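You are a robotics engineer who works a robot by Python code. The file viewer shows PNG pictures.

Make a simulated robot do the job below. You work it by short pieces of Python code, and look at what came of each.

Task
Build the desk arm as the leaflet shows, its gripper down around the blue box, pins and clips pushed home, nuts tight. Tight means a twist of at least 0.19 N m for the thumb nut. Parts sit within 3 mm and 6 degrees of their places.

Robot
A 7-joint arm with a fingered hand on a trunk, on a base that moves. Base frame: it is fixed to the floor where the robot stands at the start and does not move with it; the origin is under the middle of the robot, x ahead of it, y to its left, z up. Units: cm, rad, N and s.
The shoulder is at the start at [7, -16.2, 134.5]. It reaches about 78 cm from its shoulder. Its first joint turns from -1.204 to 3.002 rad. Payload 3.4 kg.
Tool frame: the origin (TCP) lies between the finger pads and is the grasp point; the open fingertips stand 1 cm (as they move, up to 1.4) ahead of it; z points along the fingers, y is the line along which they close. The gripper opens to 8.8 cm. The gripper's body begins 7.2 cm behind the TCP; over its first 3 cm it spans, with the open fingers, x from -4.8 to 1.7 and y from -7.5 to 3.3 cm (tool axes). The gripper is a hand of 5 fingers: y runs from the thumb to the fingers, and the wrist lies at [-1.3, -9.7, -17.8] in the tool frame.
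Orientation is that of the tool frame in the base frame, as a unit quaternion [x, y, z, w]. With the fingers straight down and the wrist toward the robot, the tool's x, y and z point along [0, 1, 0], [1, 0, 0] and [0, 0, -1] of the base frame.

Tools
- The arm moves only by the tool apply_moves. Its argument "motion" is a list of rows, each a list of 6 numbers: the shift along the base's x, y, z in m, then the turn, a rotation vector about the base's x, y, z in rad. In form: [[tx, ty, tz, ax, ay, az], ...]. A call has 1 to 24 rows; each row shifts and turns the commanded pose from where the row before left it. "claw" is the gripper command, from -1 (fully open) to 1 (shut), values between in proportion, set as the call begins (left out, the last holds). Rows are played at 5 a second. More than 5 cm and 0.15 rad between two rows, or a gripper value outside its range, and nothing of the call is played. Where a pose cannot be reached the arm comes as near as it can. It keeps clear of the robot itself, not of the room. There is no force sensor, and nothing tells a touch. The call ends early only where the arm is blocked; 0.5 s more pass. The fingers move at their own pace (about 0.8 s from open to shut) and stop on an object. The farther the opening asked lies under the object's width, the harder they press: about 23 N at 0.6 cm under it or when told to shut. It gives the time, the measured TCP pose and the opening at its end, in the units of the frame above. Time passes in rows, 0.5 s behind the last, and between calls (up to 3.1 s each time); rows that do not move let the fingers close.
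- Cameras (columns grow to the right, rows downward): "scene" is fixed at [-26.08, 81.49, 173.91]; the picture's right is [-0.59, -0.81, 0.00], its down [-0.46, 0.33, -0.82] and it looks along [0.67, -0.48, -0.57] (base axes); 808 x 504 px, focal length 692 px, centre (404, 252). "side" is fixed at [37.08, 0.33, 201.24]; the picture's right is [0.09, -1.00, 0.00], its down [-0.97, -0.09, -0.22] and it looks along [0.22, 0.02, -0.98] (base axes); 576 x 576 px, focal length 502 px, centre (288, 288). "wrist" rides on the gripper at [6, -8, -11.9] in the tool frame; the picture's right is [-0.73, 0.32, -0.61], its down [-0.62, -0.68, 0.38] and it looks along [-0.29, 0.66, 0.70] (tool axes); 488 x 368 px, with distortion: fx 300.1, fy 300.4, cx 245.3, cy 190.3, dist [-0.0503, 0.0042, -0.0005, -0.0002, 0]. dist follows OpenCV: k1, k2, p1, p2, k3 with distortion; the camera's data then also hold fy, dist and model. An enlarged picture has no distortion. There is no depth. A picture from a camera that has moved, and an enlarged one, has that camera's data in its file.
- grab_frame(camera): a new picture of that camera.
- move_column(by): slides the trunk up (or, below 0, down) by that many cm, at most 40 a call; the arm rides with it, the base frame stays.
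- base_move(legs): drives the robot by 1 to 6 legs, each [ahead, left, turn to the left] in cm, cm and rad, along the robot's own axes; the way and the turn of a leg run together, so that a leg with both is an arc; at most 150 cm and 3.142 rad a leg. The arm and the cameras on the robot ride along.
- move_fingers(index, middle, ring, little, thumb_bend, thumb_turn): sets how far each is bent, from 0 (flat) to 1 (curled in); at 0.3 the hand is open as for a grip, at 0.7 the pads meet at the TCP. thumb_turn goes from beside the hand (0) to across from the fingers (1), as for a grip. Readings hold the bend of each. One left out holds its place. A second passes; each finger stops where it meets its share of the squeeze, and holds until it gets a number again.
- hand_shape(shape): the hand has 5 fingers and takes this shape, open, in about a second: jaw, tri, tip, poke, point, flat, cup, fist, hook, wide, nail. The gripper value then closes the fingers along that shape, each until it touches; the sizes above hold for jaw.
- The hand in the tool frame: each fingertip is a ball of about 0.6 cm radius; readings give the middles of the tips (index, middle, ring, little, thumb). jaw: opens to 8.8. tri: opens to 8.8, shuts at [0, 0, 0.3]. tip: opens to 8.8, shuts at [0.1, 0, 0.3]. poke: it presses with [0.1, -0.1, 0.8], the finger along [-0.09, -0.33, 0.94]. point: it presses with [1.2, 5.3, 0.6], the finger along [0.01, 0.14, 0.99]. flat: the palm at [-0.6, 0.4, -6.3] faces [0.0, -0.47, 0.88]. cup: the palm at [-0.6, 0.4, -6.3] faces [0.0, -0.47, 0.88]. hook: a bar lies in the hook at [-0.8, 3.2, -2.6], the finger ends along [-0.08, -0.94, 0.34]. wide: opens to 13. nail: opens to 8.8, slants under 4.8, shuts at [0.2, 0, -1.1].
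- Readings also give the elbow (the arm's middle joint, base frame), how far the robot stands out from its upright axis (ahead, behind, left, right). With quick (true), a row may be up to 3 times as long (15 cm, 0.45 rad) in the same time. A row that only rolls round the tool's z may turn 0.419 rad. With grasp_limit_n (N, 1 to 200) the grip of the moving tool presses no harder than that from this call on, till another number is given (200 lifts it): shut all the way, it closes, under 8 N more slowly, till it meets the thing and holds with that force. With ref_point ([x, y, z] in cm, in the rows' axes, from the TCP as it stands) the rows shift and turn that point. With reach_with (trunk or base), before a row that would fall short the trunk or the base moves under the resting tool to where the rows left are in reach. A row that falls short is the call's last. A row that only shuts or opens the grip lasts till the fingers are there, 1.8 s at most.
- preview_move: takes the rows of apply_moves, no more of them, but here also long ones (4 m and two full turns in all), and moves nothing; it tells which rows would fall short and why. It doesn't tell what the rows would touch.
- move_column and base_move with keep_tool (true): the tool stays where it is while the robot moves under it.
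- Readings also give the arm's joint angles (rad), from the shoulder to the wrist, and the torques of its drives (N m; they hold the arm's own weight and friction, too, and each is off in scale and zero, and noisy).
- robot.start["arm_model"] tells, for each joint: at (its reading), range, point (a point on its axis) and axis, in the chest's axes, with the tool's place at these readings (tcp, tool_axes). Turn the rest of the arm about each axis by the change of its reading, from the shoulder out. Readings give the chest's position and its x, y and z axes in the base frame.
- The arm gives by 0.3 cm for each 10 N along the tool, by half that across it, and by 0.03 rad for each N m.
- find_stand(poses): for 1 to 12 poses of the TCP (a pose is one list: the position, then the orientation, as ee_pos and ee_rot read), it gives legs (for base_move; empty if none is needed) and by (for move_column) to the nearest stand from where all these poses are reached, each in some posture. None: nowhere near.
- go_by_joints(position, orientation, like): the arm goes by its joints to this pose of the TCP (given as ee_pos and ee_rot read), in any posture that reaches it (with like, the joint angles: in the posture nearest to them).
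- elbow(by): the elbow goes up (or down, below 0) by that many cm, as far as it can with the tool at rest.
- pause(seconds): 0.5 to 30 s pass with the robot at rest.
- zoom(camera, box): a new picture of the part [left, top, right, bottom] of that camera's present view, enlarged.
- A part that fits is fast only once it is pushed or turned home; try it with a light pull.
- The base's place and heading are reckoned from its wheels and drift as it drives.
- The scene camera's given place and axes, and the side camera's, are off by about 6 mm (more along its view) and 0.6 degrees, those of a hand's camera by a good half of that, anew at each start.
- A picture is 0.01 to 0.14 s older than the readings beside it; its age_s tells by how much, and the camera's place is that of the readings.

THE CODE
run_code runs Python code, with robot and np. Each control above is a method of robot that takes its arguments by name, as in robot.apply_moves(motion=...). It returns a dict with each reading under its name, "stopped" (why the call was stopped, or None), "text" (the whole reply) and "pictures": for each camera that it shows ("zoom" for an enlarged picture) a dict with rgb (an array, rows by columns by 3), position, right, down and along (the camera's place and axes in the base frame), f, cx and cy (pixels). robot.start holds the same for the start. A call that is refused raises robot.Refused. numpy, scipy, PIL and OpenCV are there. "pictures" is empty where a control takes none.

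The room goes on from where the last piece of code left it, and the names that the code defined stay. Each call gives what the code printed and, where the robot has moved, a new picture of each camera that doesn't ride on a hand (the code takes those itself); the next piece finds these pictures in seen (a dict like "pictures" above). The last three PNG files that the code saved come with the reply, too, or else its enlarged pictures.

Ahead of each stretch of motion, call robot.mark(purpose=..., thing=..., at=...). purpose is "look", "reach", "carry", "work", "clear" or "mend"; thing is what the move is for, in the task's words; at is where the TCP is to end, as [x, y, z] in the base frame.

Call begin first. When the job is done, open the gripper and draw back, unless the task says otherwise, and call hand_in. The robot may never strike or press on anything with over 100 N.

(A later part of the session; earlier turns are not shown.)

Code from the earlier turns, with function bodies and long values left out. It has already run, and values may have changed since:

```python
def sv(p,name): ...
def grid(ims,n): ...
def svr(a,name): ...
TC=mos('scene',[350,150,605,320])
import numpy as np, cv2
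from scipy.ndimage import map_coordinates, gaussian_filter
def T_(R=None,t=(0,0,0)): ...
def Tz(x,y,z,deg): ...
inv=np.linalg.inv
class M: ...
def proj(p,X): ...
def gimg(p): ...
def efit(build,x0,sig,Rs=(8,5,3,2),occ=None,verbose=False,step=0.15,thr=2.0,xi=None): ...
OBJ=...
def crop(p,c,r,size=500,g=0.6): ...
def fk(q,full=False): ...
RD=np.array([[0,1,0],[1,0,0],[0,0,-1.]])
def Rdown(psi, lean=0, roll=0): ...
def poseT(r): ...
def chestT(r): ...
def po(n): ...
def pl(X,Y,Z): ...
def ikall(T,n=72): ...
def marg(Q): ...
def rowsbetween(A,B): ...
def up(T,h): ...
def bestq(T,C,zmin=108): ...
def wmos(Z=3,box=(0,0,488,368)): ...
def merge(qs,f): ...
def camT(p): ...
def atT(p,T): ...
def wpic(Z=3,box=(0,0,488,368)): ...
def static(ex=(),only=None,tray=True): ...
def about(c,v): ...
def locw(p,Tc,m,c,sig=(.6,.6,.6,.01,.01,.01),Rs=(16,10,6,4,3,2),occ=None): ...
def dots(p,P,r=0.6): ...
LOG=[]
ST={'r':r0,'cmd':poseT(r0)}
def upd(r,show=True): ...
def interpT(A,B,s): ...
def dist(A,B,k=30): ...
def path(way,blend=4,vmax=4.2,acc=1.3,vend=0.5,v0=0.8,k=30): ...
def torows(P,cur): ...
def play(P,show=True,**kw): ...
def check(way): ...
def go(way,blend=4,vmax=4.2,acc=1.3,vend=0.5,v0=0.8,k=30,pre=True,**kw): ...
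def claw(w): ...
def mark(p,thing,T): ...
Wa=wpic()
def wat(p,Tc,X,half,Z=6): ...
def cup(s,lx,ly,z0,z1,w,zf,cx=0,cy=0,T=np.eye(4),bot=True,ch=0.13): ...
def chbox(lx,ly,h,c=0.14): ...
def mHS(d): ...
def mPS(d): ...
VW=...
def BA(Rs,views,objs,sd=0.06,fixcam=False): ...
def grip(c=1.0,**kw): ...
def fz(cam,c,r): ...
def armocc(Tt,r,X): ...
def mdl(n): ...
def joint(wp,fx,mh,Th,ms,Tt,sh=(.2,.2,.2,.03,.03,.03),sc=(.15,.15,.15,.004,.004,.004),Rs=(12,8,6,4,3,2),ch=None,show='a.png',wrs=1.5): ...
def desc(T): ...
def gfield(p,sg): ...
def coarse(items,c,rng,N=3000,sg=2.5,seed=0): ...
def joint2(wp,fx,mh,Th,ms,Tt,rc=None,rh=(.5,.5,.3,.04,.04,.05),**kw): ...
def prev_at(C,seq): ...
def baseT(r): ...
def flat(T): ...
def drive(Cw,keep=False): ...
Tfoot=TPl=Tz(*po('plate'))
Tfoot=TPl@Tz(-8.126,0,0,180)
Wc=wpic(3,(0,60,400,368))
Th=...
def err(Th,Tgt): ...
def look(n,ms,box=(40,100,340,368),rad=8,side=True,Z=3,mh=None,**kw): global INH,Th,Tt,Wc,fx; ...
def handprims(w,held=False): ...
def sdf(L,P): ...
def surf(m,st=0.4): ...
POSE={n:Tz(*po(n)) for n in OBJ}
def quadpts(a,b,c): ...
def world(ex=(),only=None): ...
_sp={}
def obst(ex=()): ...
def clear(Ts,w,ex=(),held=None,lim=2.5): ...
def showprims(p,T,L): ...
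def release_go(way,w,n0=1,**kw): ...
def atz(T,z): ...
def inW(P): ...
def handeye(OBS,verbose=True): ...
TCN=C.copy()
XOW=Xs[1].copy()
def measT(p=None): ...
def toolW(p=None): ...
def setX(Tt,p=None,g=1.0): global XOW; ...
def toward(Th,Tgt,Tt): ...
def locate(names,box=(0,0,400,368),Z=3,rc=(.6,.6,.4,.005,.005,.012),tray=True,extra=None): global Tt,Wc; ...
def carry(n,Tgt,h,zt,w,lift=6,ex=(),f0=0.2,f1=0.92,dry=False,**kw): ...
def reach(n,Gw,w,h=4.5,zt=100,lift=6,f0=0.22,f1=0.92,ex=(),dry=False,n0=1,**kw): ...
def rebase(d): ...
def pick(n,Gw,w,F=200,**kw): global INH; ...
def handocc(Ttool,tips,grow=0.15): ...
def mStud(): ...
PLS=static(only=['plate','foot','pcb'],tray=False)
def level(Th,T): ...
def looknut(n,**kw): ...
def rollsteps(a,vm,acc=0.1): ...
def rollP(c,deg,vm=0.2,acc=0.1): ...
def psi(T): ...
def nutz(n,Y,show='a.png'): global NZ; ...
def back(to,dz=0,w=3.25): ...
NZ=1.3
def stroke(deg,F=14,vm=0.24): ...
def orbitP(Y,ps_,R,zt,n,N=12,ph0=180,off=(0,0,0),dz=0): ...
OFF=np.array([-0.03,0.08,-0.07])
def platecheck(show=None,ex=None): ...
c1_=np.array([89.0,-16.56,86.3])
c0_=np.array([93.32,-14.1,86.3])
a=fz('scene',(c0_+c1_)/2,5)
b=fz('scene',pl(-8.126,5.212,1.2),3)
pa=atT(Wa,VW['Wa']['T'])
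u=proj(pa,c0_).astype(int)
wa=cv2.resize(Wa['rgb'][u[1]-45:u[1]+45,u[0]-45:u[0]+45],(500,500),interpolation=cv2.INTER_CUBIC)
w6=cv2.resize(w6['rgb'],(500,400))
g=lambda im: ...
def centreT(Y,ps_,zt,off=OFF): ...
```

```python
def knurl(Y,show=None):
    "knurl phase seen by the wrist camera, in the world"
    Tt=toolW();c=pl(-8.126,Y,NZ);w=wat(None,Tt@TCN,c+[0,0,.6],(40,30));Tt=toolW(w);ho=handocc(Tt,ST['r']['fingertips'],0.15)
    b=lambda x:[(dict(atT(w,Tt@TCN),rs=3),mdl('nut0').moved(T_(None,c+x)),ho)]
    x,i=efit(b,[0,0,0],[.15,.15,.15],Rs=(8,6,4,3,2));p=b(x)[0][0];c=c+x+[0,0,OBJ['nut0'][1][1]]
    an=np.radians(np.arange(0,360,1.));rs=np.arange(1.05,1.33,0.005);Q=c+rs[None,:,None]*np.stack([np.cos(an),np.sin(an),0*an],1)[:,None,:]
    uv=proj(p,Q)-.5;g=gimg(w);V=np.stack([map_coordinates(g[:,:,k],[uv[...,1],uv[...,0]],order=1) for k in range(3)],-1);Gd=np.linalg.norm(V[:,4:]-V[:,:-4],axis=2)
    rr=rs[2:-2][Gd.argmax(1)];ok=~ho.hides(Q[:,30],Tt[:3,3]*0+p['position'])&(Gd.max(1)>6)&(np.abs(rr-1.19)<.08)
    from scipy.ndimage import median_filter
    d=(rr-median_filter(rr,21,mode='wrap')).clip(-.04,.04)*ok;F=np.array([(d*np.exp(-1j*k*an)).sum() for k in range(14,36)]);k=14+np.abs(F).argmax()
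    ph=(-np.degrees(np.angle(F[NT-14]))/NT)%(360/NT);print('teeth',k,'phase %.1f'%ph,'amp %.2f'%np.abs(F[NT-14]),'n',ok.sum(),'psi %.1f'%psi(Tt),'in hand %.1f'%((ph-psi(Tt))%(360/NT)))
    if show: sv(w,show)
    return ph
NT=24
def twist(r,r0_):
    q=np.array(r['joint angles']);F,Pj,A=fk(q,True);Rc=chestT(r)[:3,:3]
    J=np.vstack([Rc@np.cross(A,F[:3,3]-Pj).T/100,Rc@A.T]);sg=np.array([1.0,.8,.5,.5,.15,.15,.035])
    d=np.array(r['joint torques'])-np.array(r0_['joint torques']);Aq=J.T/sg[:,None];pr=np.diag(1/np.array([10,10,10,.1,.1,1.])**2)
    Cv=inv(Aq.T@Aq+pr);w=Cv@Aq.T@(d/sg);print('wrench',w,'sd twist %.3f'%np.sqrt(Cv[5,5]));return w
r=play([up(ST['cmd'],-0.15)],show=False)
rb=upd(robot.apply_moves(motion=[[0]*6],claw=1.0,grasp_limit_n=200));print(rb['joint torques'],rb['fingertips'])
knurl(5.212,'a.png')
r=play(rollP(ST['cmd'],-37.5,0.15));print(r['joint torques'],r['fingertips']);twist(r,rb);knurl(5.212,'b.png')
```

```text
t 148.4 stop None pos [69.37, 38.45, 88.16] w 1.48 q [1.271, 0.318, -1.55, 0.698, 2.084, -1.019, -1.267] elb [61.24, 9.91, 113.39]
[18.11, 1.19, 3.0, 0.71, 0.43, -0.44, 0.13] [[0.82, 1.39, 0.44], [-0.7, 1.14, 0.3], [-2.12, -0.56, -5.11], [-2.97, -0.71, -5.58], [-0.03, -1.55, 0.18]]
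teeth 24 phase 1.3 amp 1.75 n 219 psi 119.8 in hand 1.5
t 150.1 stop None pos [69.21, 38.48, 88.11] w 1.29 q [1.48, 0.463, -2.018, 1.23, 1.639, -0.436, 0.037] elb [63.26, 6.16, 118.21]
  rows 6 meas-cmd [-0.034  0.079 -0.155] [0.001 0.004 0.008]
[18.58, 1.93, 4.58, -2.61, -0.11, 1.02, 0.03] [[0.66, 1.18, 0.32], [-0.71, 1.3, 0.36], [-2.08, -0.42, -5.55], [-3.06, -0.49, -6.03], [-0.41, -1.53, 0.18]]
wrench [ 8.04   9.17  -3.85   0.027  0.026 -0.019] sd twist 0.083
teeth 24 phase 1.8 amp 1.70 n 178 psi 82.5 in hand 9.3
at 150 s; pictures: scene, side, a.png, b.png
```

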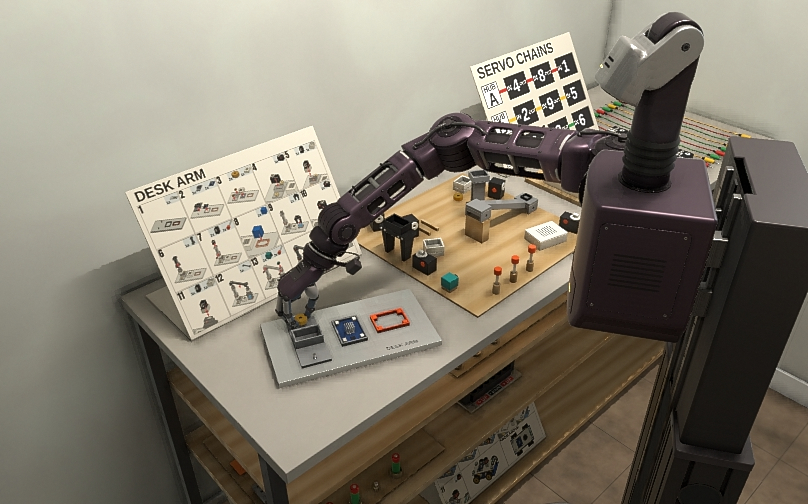

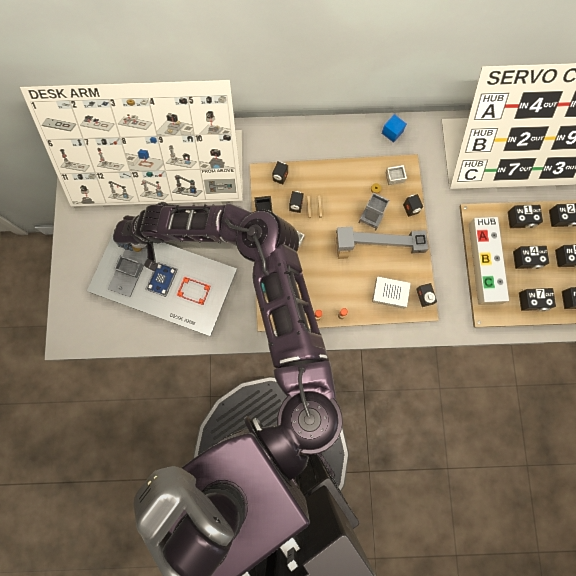

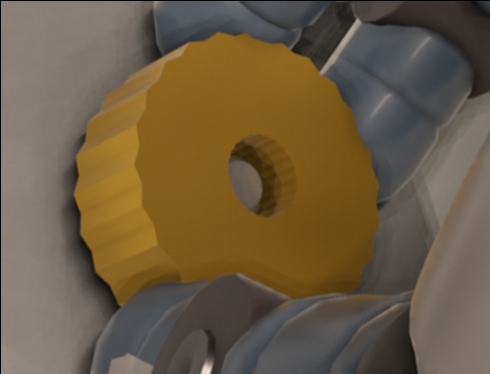

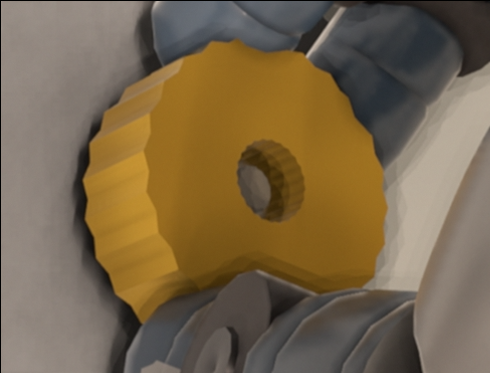

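```python
r=play(rollP(ST['cmd'],-20,0.12));print(r['joint torques'],r['fingertips'],r['bend']);knurl(5.212,'b.png');nutz('nut0',5.212)
```

```text
t 151.5 stop None pos [69.81, 37.96, 88.03] w 1.3 q [1.52, 0.449, -2.077, 1.356, 1.025, -0.55, 0.963] elb [63.26, 6.48, 118.73]
  rows 4 meas-cmd [ 0.566 -0.441 -0.235] [ 0.    -0.004 -0.004]
[16.83, -6.8, 7.11, 1.37, 0.34, 2.41, 0.55] [[0.24, 1.41, 0.41], [-0.78, 0.31, -0.11], [-2.08, -0.42, -5.55], [-3.06, -0.49, -6.03], [0.3, -1.34, 0.17]] [0.62, 0.72, 1.0, 1.0, 0.61, 1.0]
teeth 24 phase 2.8 amp 1.79 n 198 psi 61.9 in hand 1.0
nut z 0.956 [ 0.002 -0.   ] [56, 0] sd 0.019 med 0.30
at 152 s; pictures: scene, side, b.png, a.png
```

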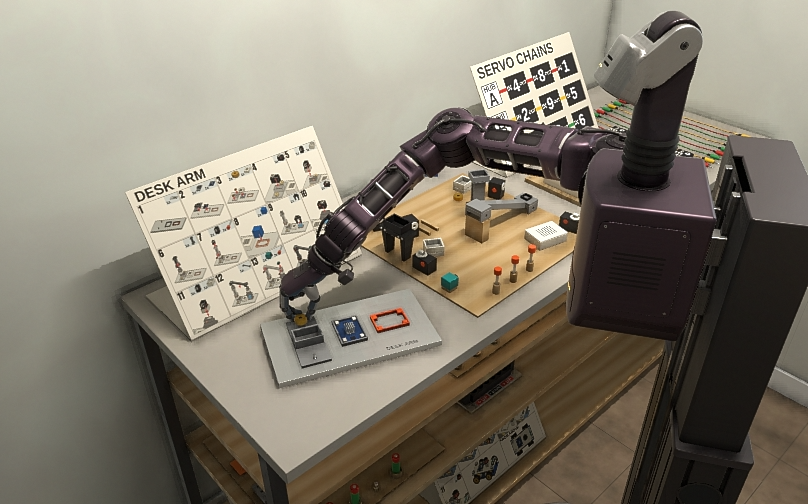

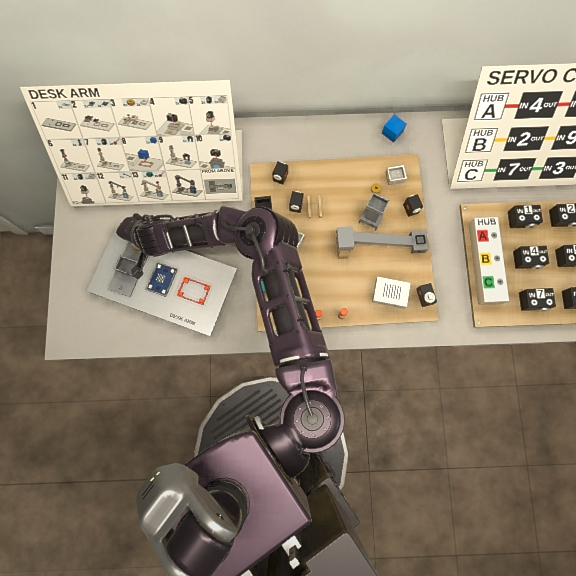

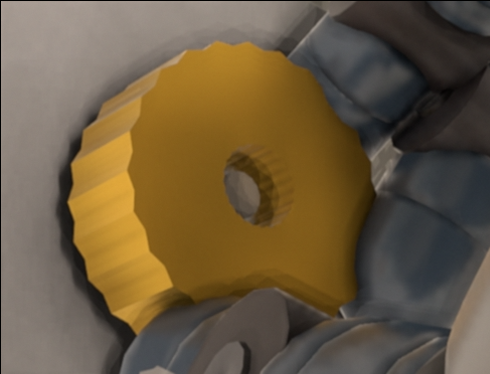

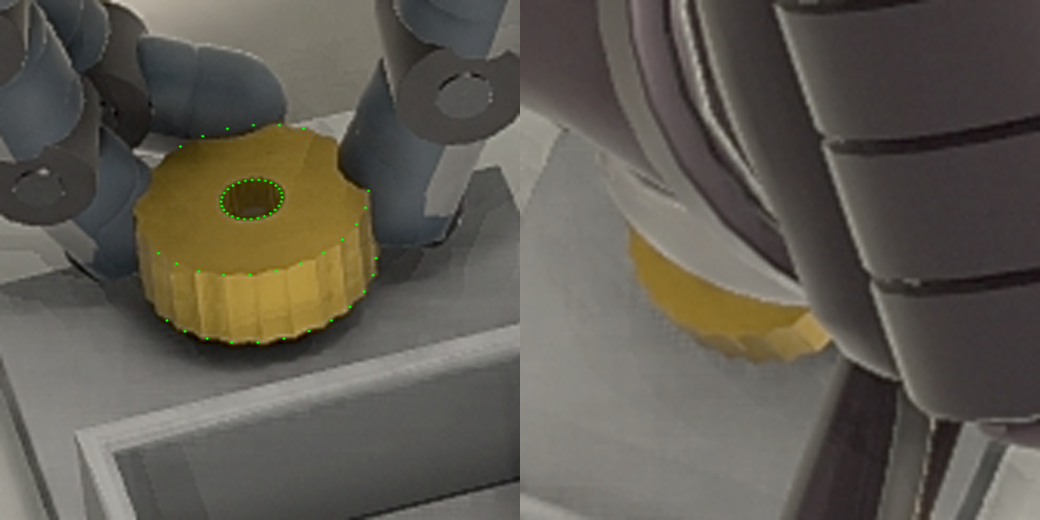

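```python
r=grip(claw(3.3));print(r['joint torques'])
def tw(l):
    q=np.array(l['joint angles']);F,Pj,A=fk(q,True);Mw=np.linalg.solve(A[4:],np.array(l['joint torques'][4:]));rr=F[:3,3]-Pj[5];rr/=np.linalg.norm(rr)
    return (Mw@rr)/(F[:3,2]@rr),F[:3,:3].T@Mw
for l in LOG:
    t_,Mw=tw(l);print(l['time'],'psi %.0f'%psi(poseT(l)),'w',l['gripper_width'],'twist %.2f'%t_,Mw,l['joint angles'][5],l['fingertips'][4][0])
nutz('nut0',5.212);knurl(5.212);platecheck()
```

```text
t 152.8 stop None pos [69.34, 38.35, 88.22] w 3.44 q [1.518, 0.445, -2.073, 1.36, 1.026, -0.552, 0.967] elb [63.06, 6.58, 118.67]
  tips [[0.71, 2.26, 0.26], [-0.72, 2.32, 0.31], [-2.11, -0.62, -4.73], [-3.14, -0.68, -5.41], [-0.07, -2.42, 0.28]]
[16.91, 0.65, 4.37, -1.02, -0.07, 0.4, 0.01]
2.1 psi -0 w 8.8 twist 0.01 [-0.725  0.134 -0.013] -0.646 0.02
3.0 psi 0 w 8.64 twist -0.05 [-0.521  0.162 -0.097] -0.644 0.02
7.0 psi -9 w 6.91 twist 0.04 [-0.447  0.061  0.041] -1.171 0.05
8.3 psi -9 w 6.91 twist 0.01 [-0.412  0.127 -0.033] -1.052 0.05
9.6 psi -9 w 4.67 twist -0.00 [-0.455  0.162 -0.059] -1.052 0.03
12.4 psi 35 w 4.16 twist -0.07 [-0.567  0.241 -0.157] -0.86 0.03
15.3 psi 74 w 4.13 twist -0.08 [-0.586  0.194 -0.146] -0.86 0.03
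16.7 psi 74 w 4.13 twist -0.07 [-0.539  0.168 -0.127] -0.749 0.03
18.1 psi 74 w 4.13 twist -0.05 [-0.285  0.122 -0.092] -0.698 0.03
23.5 psi 6 w 6.95 twist 0.03 [-0.518  0.041  0.044] -0.677 0.02
24.8 psi 5 w 3.29 twist -0.11 [-0.376  0.259 -0.22 ] -0.532 0.05
26.3 psi 5 w 1.38 twist -0.13 [-0.302  0.218 -0.227] -0.539 0.01
30.8 psi -17 w 1.14 twist 0.05 [-0.445  0.029  0.066] -1.311 -0.11
31.9 psi -27 w 1.11 twist 0.02 [-0.591 -0.056  0.092] -1.37 -0.03
33.6 psi -24 w 1.15 twist -0.07 [-0.233 -0.287  0.104] -1.342 -0.03
34.4 psi -24 w 1.05 twist -0.05 [-0.179 -0.279  0.11 ] -1.34 -0.03
40.1 psi -30 w 3.76 twist 0.03 [-0.343  0.031  0.039] -0.805 -0.02
41.4 psi -30 w 3.76 twist -0.07 [-0.178  0.171 -0.154] -0.691 -0.02
43.1 psi -30 w 1.69 twist -0.03 [-0.311  0.095 -0.059] -0.691 0.01
48.4 psi 116 w 1.51 twist 0.11 [-0.456 -0.102  0.202] -0.946 0.05
49.6 psi 116 w 1.51 twist -0.10 [-0.528 -0.461  0.185] -0.949 0.05
52.9 psi -29 w 1.54 twist 0.06 [-0.152  0.272 -0.08 ] -1.429 0.05
56.7 psi 119 w 3.39 twist -0.07 [-0.543  0.027 -0.045] -1.018 -0.02
57.3 psi 119 w 3.39 twist -0.06 [-0.496  0.038 -0.042] -1.021 -0.02
61.1 psi -18 w 1.47 twist 0.06 [-0.421  0.645 -0.26 ] -1.384 -0.02
64.7 psi 119 w 3.25 twist -0.03 [-0.458 -0.147  0.086] -1.016 -0.03
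68.7 psi -18 w 1.54 twist 0.00 [-0.425  0.204 -0.079] -1.367 -0.1
72.5 psi 119 w 3.24 twist 0.09 [-0.423 -0.095  0.172] -1.016 0.05
75.9 psi -18 w 1.52 twist 0.13 [-0.737  0.793 -0.247] -1.389 -0.25
79.5 psi 119 w 3.32 twist -0.02 [-0.392 -0.022  0.016] -1.023 0.0
83.7 psi 54 w 3.29 twist 0.01 [-0.334  0.157 -0.056] -0.742 0.0
86.9 psi 54 w 3.46 twist -0.08 [-0.643  0.351 -0.227] -0.728 -0.01
88.4 psi 54 w 3.32 twist -0.03 [-0.417  0.168 -0.089] -0.744 0.05
91.5 psi -19 w 1.62 twist 0.08 [-0.483  0.047  0.09 ] -1.412 -0.01
95.0 psi 119 w 3.3 twist 0.07 [-0.433 -0.106  0.155] -1.021 -0.06
98.4 psi -18 w 1.59 twist 0.11 [-0.685  0.332 -0.025] -1.377 -0.1
102.6 psi 119 w 3.3 twist -0.13 [-0.561  0.032 -0.112] -1.016 -0.04
106.5 psi -18 w 1.57 twist 0.14 [-0.348  1.417 -0.605] -1.36 -0.09
110.0 psi 119 w 3.25 twist -0.05 [-0.481  0.012 -0.022] -1.019 0.0
113.8 psi -18 w 1.52 twist 0.13 [-0.201  0.87  -0.33 ] -1.37 0.01
117.2 psi 119 w 3.29 twist -0.00 [-0.479 -0.144  0.108] -1.018 0.01
120.7 psi -18 w 1.72 twist 0.05 [-0.726 -0.244  0.234] -1.367 -0.09
124.2 psi 119 w 3.41 twist 0.06 [-0.413 -0.12   0.153] -1.028 0.05
127.6 psi -18 w 1.53 twist 0.03 [-0.608  0.375 -0.133] -1.377 -0.07
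131.1 psi 119 w 3.27 twist 0.06 [-0.43  -0.077  0.133] -1.014 -0.01
134.6 psi -18 w 1.54 twist 0.01 [-0.291  0.167 -0.063] -1.365 -0.03
138.3 psi 119 w 3.18 twist 0.06 [-0.36   0.023  0.07 ] -1.021 -0.03
142.2 psi -18 w 1.47 twist 0.10 [-0.285  0.13   0.052] -1.367 0.0
146.4 psi 119 w 3.12 twist -0.05 [-0.512  0.024 -0.031] -1.019 -0.04
146.9 psi 119 w 3.12 twist -0.02 [-0.486 -0.079  0.06 ] -1.019 -0.04
148.4 psi 119 w 1.48 twist 0.04 [-0.274  0.515 -0.225] -1.019 -0.03
150.1 psi 82 w 1.29 twist 0.01 [-1.031 -0.211  0.197] -0.436 -0.41
151.5 psi 61 w 1.3 twist 0.20 [-1.578  1.799 -0.667] -0.55 0.3
152.8 psi 62 w 3.44 twist -0.05 [-0.35   0.201 -0.139] -0.552 -0.07
nut z 0.502 [-0.001 -0.   ] [36, 0] sd 0.032 med 1.05
teeth 28 phase 5.3 amp 0.12 n 129 psi 62.1 in hand 3.3
plate shift [-0.117 -0.382  1.506] [951, 926] 0.9509856153436335
at 153 s; pictures: scene, side, a.png
```

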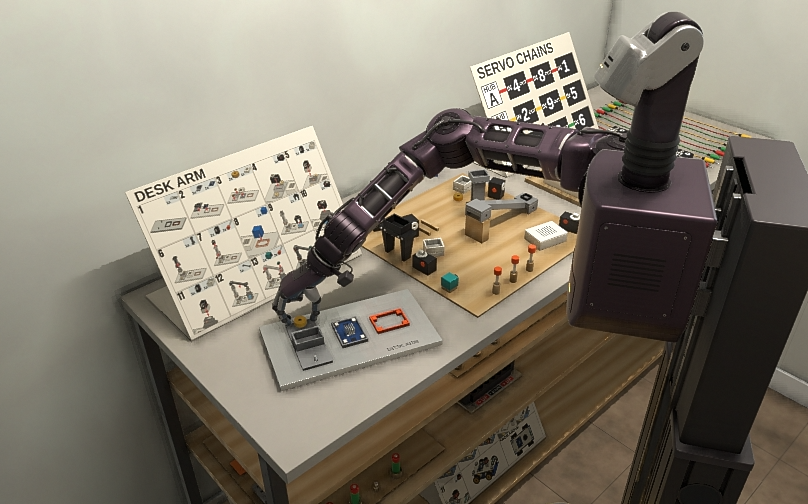

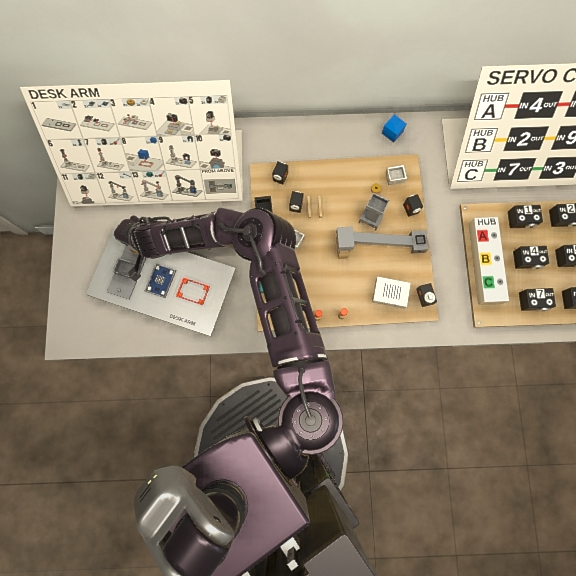

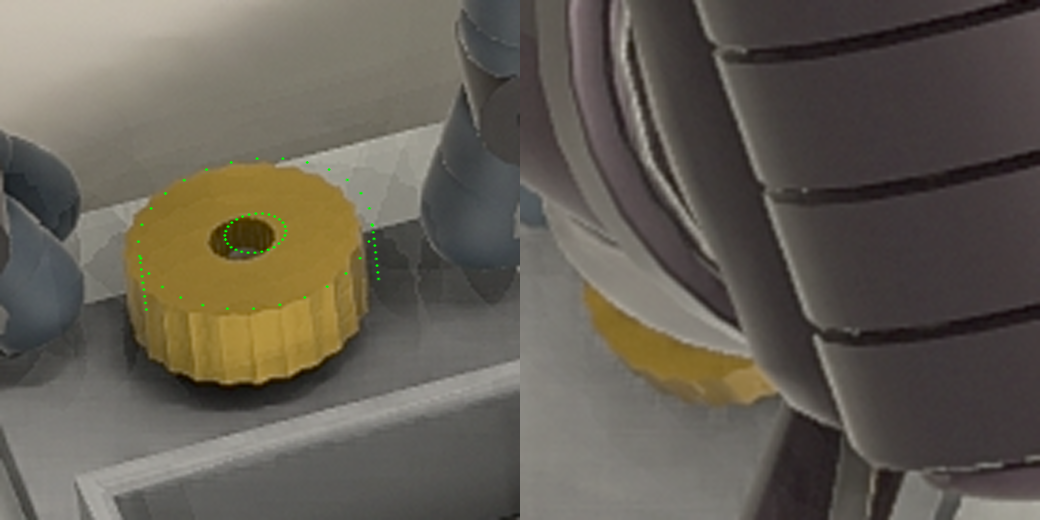

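```python
def moveplate(x):
    global TPl,Tfoot,PLS
    N=TPl@Tz(x[0],x[1],0,x[2]);D=N@inv(TPl);TPl=N
    for n in BUILT: POSE[n]=D@POSE[n]
    Tfoot=POSE['foot'];PLS=static(only=BUILT,tray=False)
BUILT=['plate','foot','pcb']
moveplate(platecheck());moveplate(platecheck('b.png'));print(desc(TPl))
NZ=0.97;nutz('nut0',5.212);knurl(5.212)
for k in range(3):
    o=robot.grab_frame(camera='wrist');print({k:v for k,v in o.items() if k not in('pictures','text')})
```

```text
plate shift [-0.117 -0.381  1.505] [952, 929] 0.9484316852737905
plate shift [-0.    -0.002  0.016] [963, 932] 0.9540897097625329
[  61.439   32.52    86.524    0.       0.    -103.428]
nut z 0.971 [ 0.003 -0.001] [83, 0] sd 0.018 med 0.27
teeth 24 phase 5.3 amp 4.18 n 351 psi 62.1 in hand 3.2
{'stopped': None, 'taken': ''}
{'stopped': None, 'taken': ''}
{'stopped': None, 'taken': ''}
at 153 s; pictures: b.png, a.png
```

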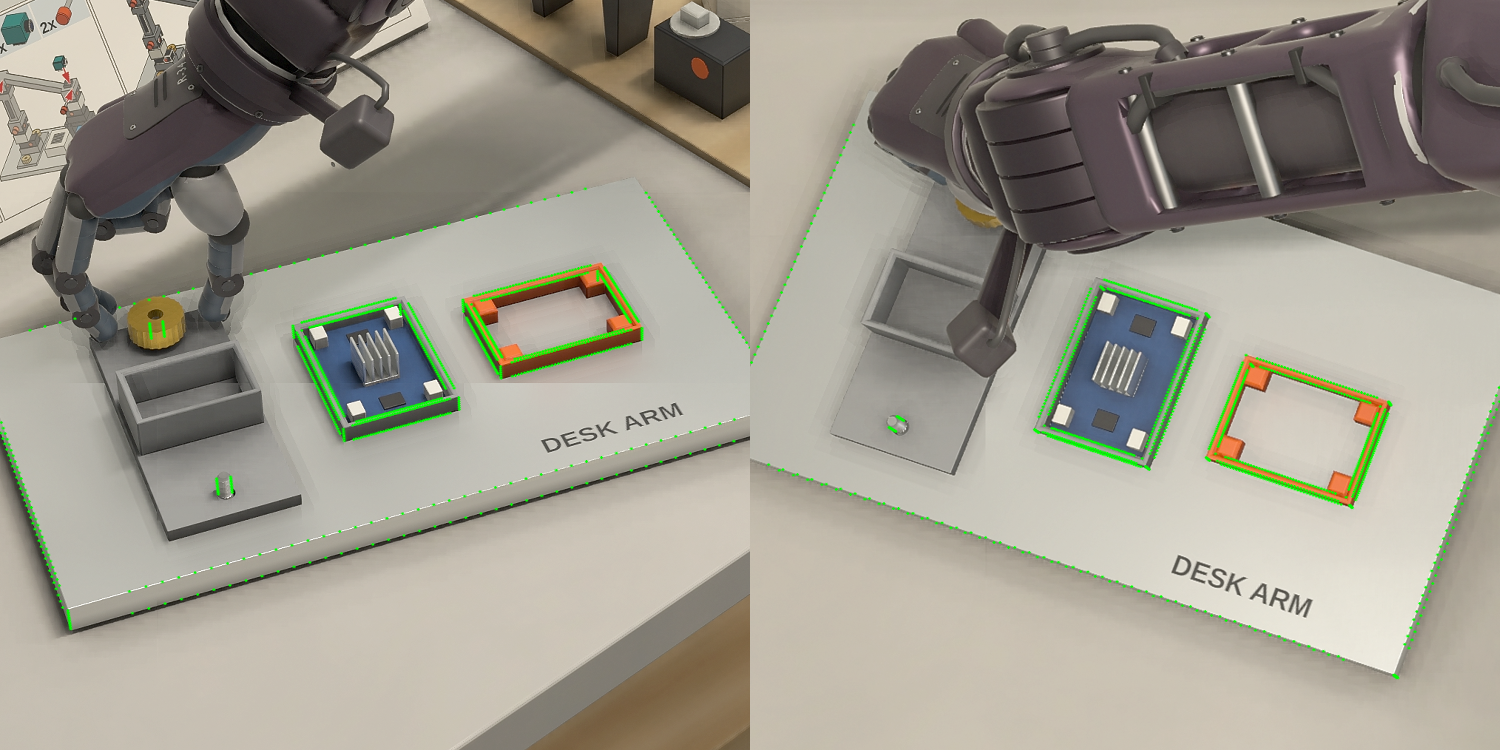

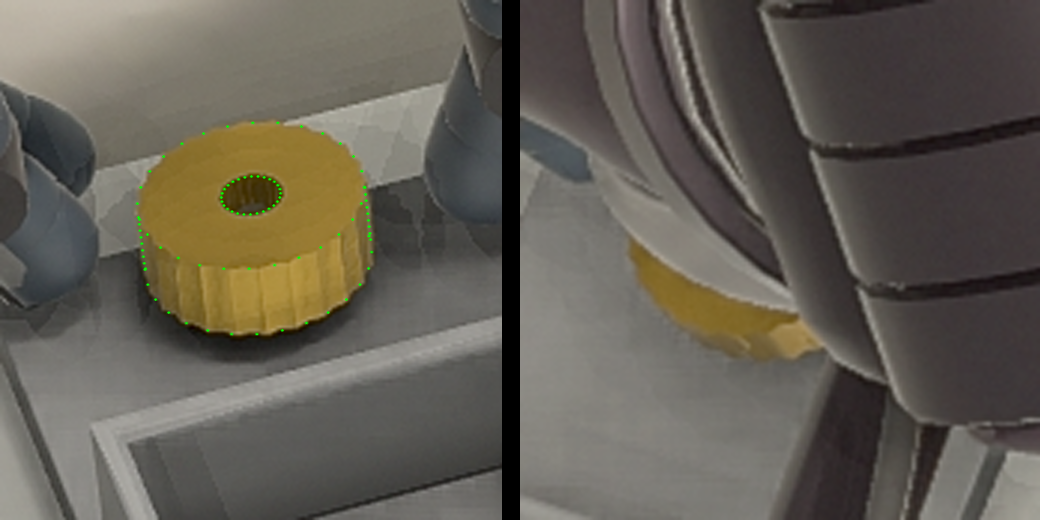

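```python
def rd(n=1):
    L=[ST['r']]+[upd(robot.pause(seconds=0.5),False) for k in range(n)];print('twist',np.array([tw(l)[0] for l in L]),'M',np.mean([tw(l)[1] for l in L],0),'tips',np.array(L[-1]['fingertips'])[[0,1,4],:2].ravel())
OFF=np.array([-0.01,0.02,-0.09])
c=ST['cmd'];N=centreT(5.212,120,1.82);N0=T_(c[:3,:3],N[:3,3])
r=play([interpT(c,N0,.6),N0]+rollP(N0,120-psi(N0),0.3,0.12));rd(2);knurl(5.212)
r=grip();rd(1);knurl(5.212)
r=play(rollP(ST['cmd'],-10,0.1));rd(2);knurl(5.212)
```

```text
t 154.9 stop None pos [68.78, 38.83, 88.24] w 3.44 q [1.283, 0.302, -1.58, 0.689, 2.114, -1.021, -1.274] elb [60.44, 10.14, 113.12]
  rows 8 meas-cmd [ 0.047  0.024 -0.045] [0.001 0.01  0.   ]
twist [-0.052  0.069 -0.016] M [-0.475 -0.025  0.048] tips [ 0.71  2.26 -0.72  2.32 -0.04 -2.32]
teeth 24 phase 5.0 amp 3.62 n 290 psi 120.5 in hand 4.5
t 158.0 stop None pos [68.82, 38.8, 88.21] w 1.67 q [1.285, 0.304, -1.583, 0.696, 2.11, -1.018, -1.267] elb [60.65, 10.11, 113.37]
  tips [[0.72, 1.41, 0.36], [-0.83, 1.19, 0.2], [-1.96, -0.59, -5.29], [-2.99, -0.58, -5.71], [-0.06, -1.48, 0.21]]
twist [0.028 0.005] M [-0.74   0.295 -0.091] tips [ 0.57  1.42 -0.83  1.19 -0.2  -1.45]
teeth 24 phase 5.7 amp 1.26 n 165 psi 120.5 in hand 5.2
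t 159.6 stop None pos [68.74, 38.78, 88.2] w 1.51 q [1.295, 0.387, -1.634, 0.894, 2.033, -0.845, -0.995] elb [61.69, 7.9, 113.58]
  rows 3 meas-cmd [ 0.007 -0.026 -0.085] [0.    0.006 0.005]
twist [0.15  0.116 0.196] M [-1.024  0.15   0.146] tips [ 0.61  1.25 -0.79  1.22 -0.09 -1.58]
teeth 24 phase 6.2 amp 1.16 n 147 psi 111.0 in hand 0.3
at 161 s; pictures: scene, side, 538_zoom.png, 541_zoom.png, 545_zoom.png
```

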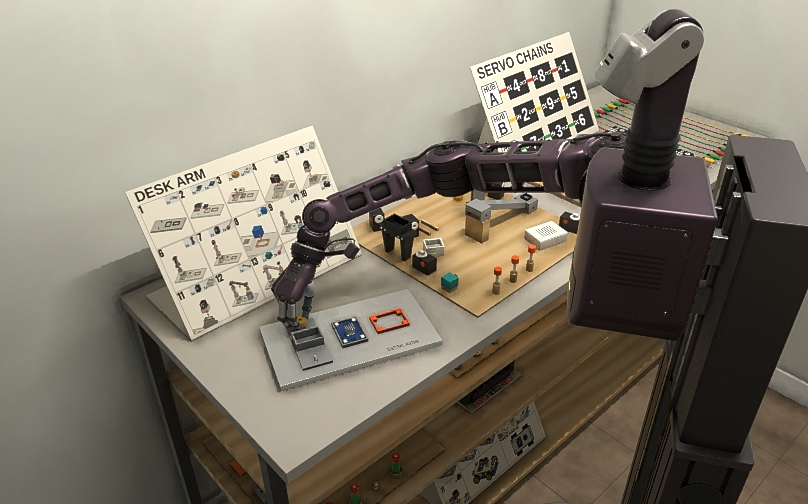

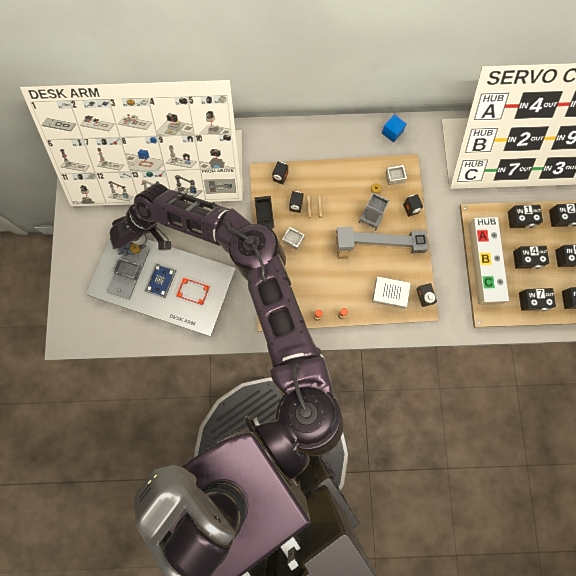

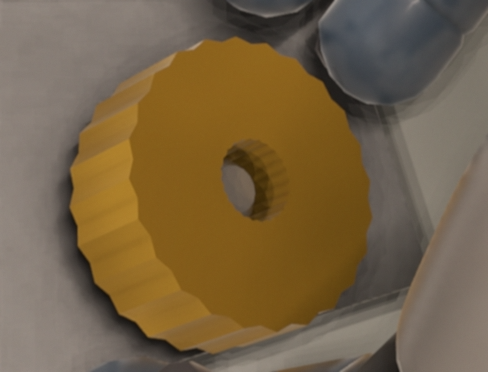

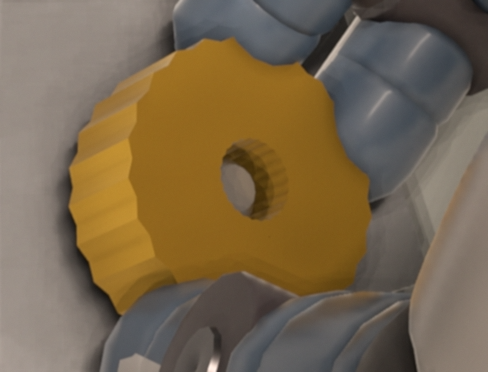

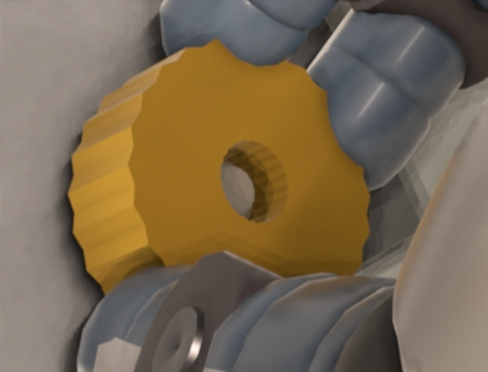

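```python
r=play(rollP(ST['cmd'],-9,0.1));rd(3);knurl(5.212,'a.png')
```

```text
t 161.5 stop None pos [68.66, 38.74, 88.19] w 1.49 q [1.319, 0.438, -1.702, 1.025, 1.943, -0.707, -0.733] elb [62.27, 6.35, 114.59]
  rows 3 meas-cmd [-0.073 -0.066 -0.095] [0.004 0.008 0.008]
twist [0.3   0.25  0.221 0.224] M [-1.174 -0.334  0.514] tips [ 0.69  1.38 -0.8   1.24 -0.17 -1.47]
teeth 24 phase 4.3 amp 1.29 n 145 psi 102.1 in hand 7.2
at 163 s; pictures: scene, side, a.png
```

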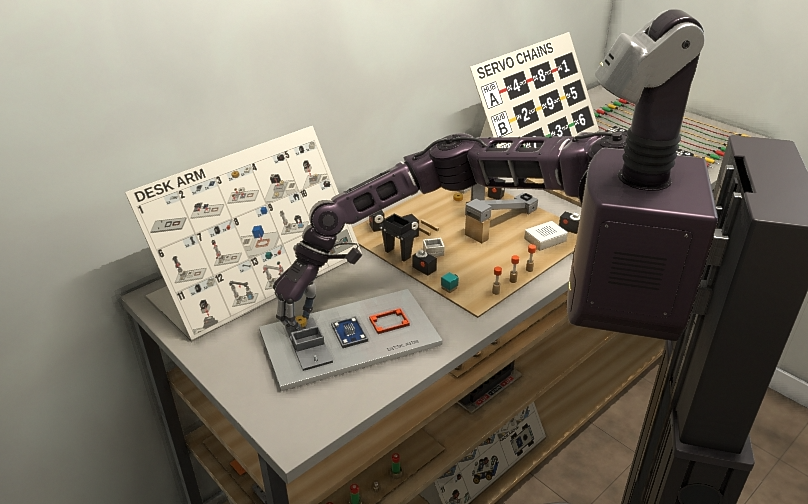

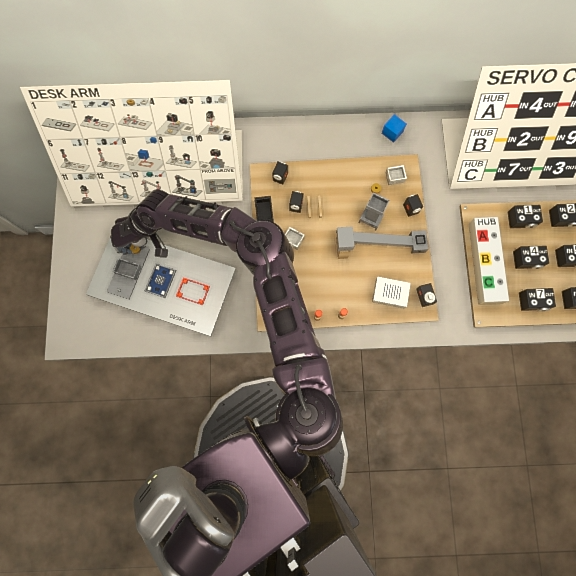

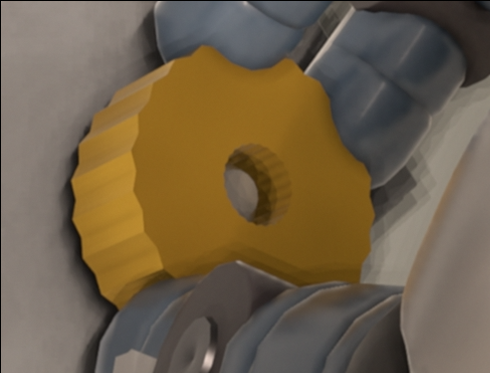

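```python
r=play(rollP(ST['cmd'],-7,0.1));rd(1);knurl(5.212,'a.png')
```

```text
t 163.9 stop None pos [68.72, 38.65, 88.21] w 1.54 q [1.374, 0.454, -1.817, 1.105, 1.881, -0.593, -0.506] elb [62.87, 6.14, 115.75]
  rows 2 meas-cmd [-0.013 -0.156 -0.075] [0.003 0.006 0.016]
twist [0.284 0.275] M [-1.118 -0.342  0.546] tips [ 0.74  1.22 -0.8   1.24 -0.33 -1.49]
teeth 26 phase 4.3 amp 0.83 n 144 psi 95.5 in hand 13.8
at 164 s; pictures: scene, side, a.png
```

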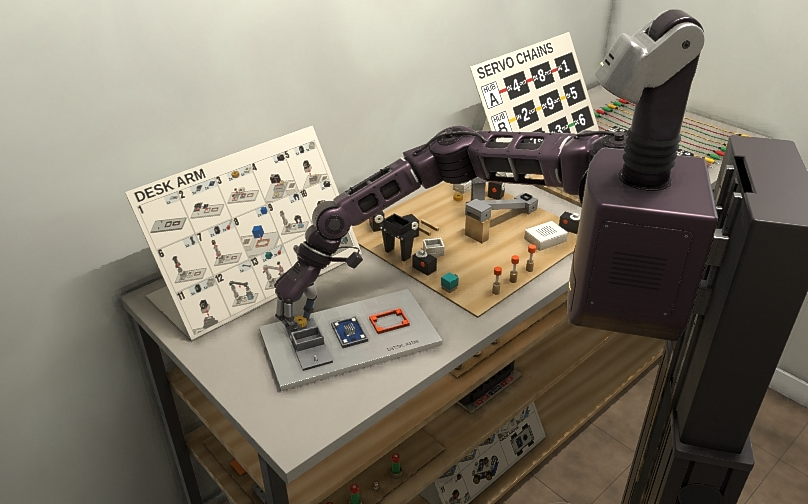

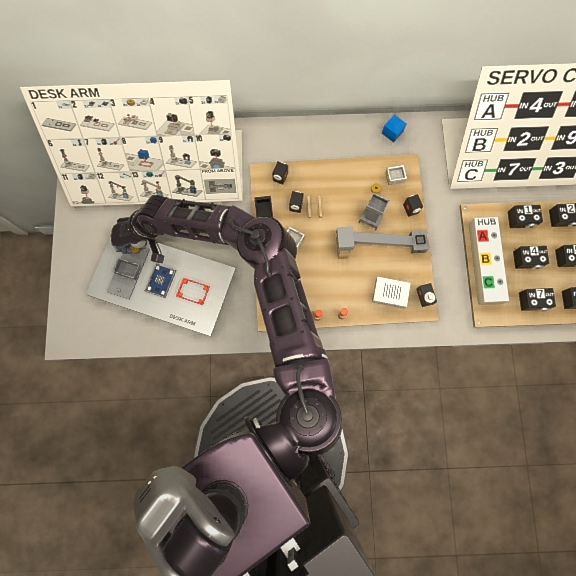

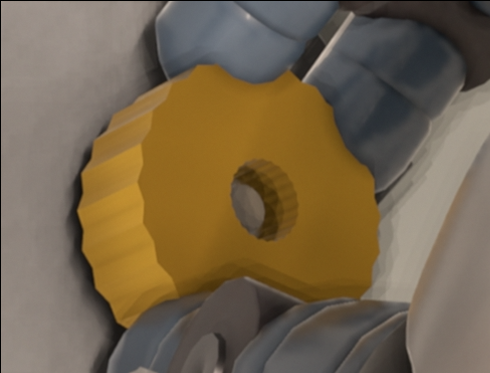

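```python
POSE['nut0']=TPl@Tz(-8.126,5.212,0.97,0);BUILT.append('nut0');PLS=static(only=BUILT,tray=False)
for ps_ in (58,56,54):
    Gn=T_(Rdown(ps_),(*po('nut1')[:2],86.95));clear([up(Gn,h) for h in (0,2,4,6,9)],3.6,['nut1'])
    if check([up(ST['cmd'],8),XOW@up(Gn,13),XOW@up(Gn,-0.3),XOW@up(Gn,12)]): break
print(ps_)
reach('nut1',Gn,3.6,h=3.5,zt=101,f1=0.97,ex=['nut0','plate','foot'],dry=True)
```

```text
clearance {'cp2': (2.07, 0), 'col': (1.61, 0)} of 5
preview: would fall short: row 3 (row 3: the arm is stretched; short by 1.6 cm and 0.0 rad; another posture of the arm reaches the last pose; with reach_with the robot looks for a place from which the rows are in reach)
clearance {'cp2': (2.05, 0), 'col': (1.41, 0)} of 5
preview: every row is in reach
56
clearance {} of 19
preview: every row is in reach
at 164 s; pictures: scene, side
```

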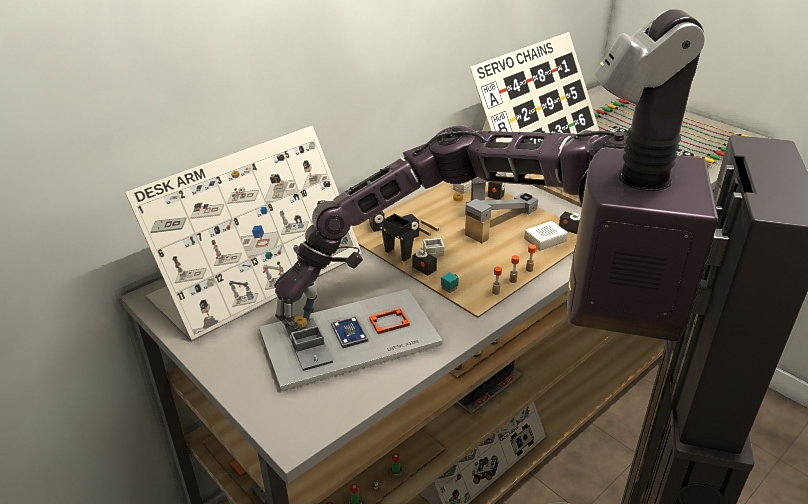

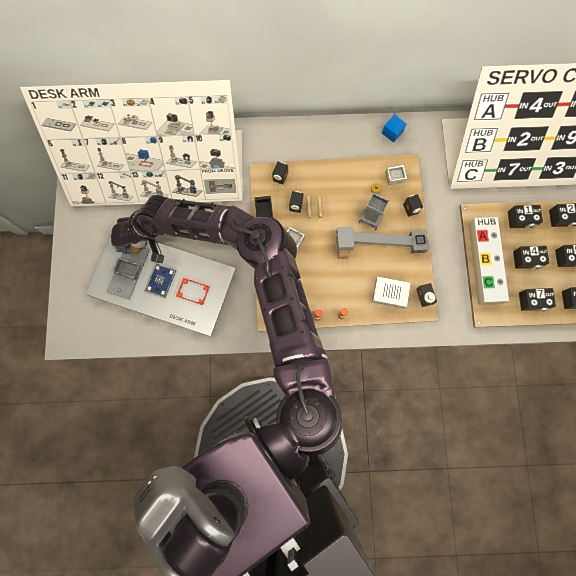

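```python
Gn=T_(Rdown(55),(*po('nut1')[:2],86.98))
r=reach('nut1',Gn,3.6,h=3.5,zt=101,f1=0.97,ex=['nut0','plate','foot'])
locate(['nut1','cp2','col','ps2','ps3','box'],box=(0,0,400,368))
platecheck()
```

```text
clearance {} of 19
preview: every row is in reach
t 169.6 stop None pos [88.79, -17.21, 90.21] w 3.8 q [1.121, 1.272, -1.724, 0.49, 2.754, -1.011, -1.468] elb [60.17, -18.78, 116.84]
  rows 20 meas-cmd [ 0.074 -0.104 -0.103] [ 0.009 -0.001  0.004]
fit cam [-0.003 -0.006  0.011  0.003 -0.002  0.   ] part [0. 0. 0. 0. 0. 0.] n [622] med 0.48 inl 0.78 sd [0. 0. 0. 0. 0. 0.]
tool [ 89.079 -16.718  90.319 179.325  -0.353 145.129] resid [-0.025 -0.034 -0.051  0.256 -0.07  -0.087]
plate shift [-0.    -0.001  0.003] [959, 982] 0.9556929417825863
at 170 s; pictures: scene, side, a.png
```

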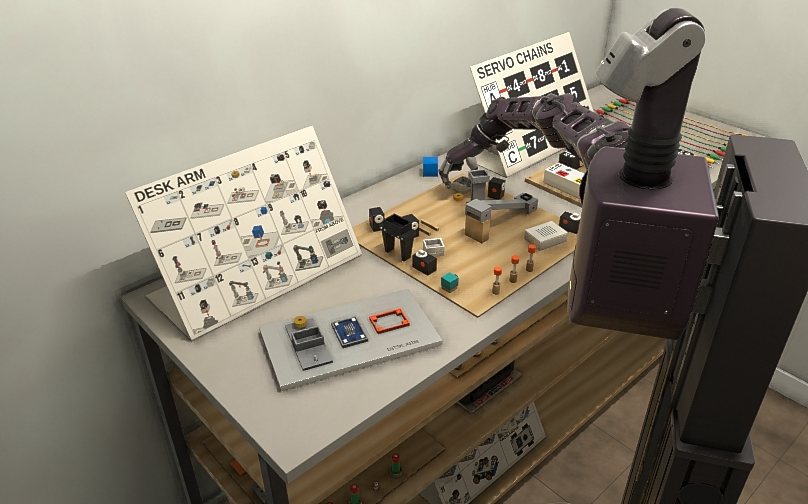

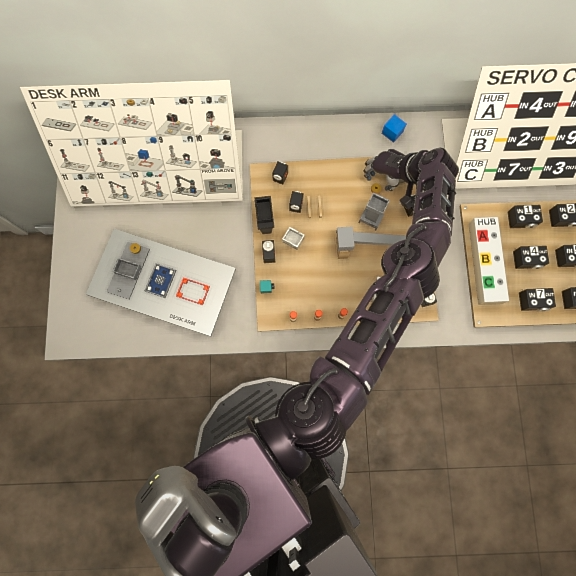

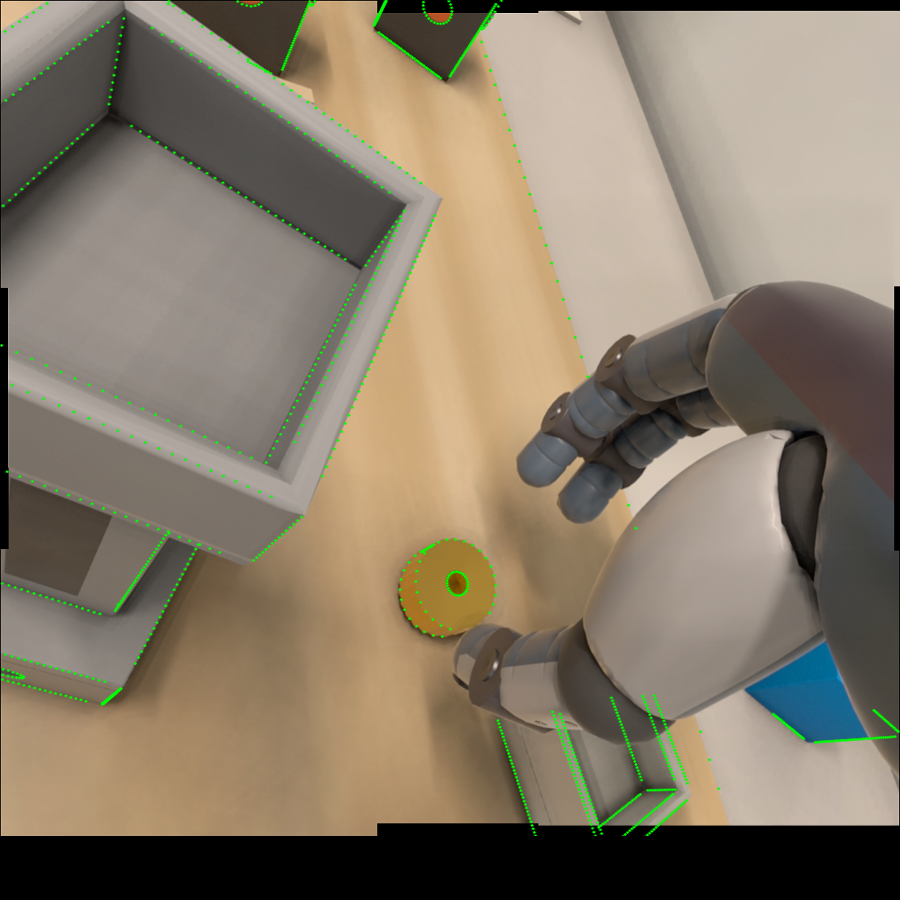

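```python
r=pick('nut1',Gn,3.6,14)
INH=T_(RD.T,(0,0.0,0.85))
look('nut1',static(only=['cp2','col']),box=(100,100,360,368),rad=5,side=True,rc=None,sc=(.05,.05,.05,.002,.002,.002),sh=(.2,.2,.2,.03,.03,0),rh=(.2,.2,.2,.03,.03,0));print(desc(Th),desc(POSE['nut1']))
_sp['foot']=(lambda P:P[P[:,2]>0.9])(surf(mdl('foot'),0.15))
for ps_ in (170,160,150,140,120,40,20,10,0,-10,-20,-30):
    print(ps_,end=' ');clear(T_(Rdown(ps_),pl(-8.126,-5.212,1.85)),3.2,['nut1','plate'])
c=ST['cmd']
print(robot.preview_move(motion=torows([up(c,12)]+[centreT(-5.212,80,12)]+[centreT(-5.212,p,1.9) for p in (120,140,150,160,170,180)],c))['text'])
print(robot.preview_move(motion=torows([up(c,12)]+[centreT(-5.212,80,12)]+[centreT(-5.212,p,1.9) for p in (120,150,100,60,20,0,-10,-20,-30,-40)],c))['text'])
```

```text
preview: every row is in reach
t 170.6 stop None pos [88.77, -16.97, 86.67] w 3.8 q [1.009, 1.117, -1.726, 0.216, 2.88, -1.094, -1.56] elb [61.27, -15.33, 112.65]
  rows 3 meas-cmd [ 0.129 -0.025 -0.304] [0.003 0.004 0.004]
t 172.3 stop None pos [88.74, -16.98, 86.67] w 1.79 q [1.033, 1.161, -1.752, 0.309, 2.875, -1.049, -1.543] elb [60.79, -16.58, 113.35]
  tips [[0.81, 1.34, 0.34], [-0.71, 1.4, 0.29], [-2.06, -0.61, -4.83], [-3.05, -0.63, -5.39], [-0.03, -1.63, 0.15]]
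fit cam [ 0.012 -0.081 -0.009 -0.    -0.    -0.001] part [ 0.07   0.019 -0.071  0.003  0.003  0.   ] n [166, 59, 55, 51] med 0.36 inl 0.85 sd [0.021 0.018 0.02  0.016 0.014 0.   ]
in hand [ -0.013   0.037   0.873 179.772  -1.077  89.999] was [  0.     0.     0.85 180.     0.    90.  ]
tool-XOW residual [ 0.012 -0.081 -0.009]
[ 89.077 -16.458  86.107  -0.403   1.538  55.105] [ 89.001 -16.561  86.079   0.      0.      0.   ]
170 clearance {'foot': (0.27, 0)} of 1
160 clearance {'foot': (0.28, 0)} of 1
150 clearance {'foot': (0.37, 0)} of 1
140 clearance {'foot': (0.5, 0)} of 1
120 clearance {'foot': (0.97, 0)} of 1
40 clearance {'foot': (0.47, 0)} of 1
20 clearance {'foot': (0.03, 0)} of 1
10 clearance {'foot': (-0.09, 0)} of 1
0 clearance {'foot': (-0.13, 0)} of 1
-10 clearance {'foot': (-0.09, 0)} of 1
-20 clearance {'foot': (0.03, 0)} of 1
-30 clearance {'foot': (0.04, 0)} of 1
would fall short: row 7, 8 (row 7: joint 5, 6 at its end (1 is at the shoulder); short by 0.2 cm and 0.052 rad; no clear posture reaches the last pose from here; it does with the base 10.0 cm ahead and 0.0 to the left; it does with the tool turned by [0.524, 0.0, 0.0] rad about the base axes; with reach_with the robot looks for a place from which the rows are in reach)
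fingertips at the last pose, as now bent (base frame): [[57.2, 40.5, 87.9], [57.2, 42.0, 87.9], [59.3, 43.4, 93.1], [59.3, 44.3, 93.6], [60.2, 41.3, 88.0]]
every row is in reach
fingertips at the last pose, as now bent (base frame): [[60.2, 41.0, 87.9], [59.2, 39.9, 87.9], [56.8, 40.1, 93.1], [56.2, 39.4, 93.6], [57.4, 42.4, 88.0]]
at 172 s; pictures: scene, side, a.png
```

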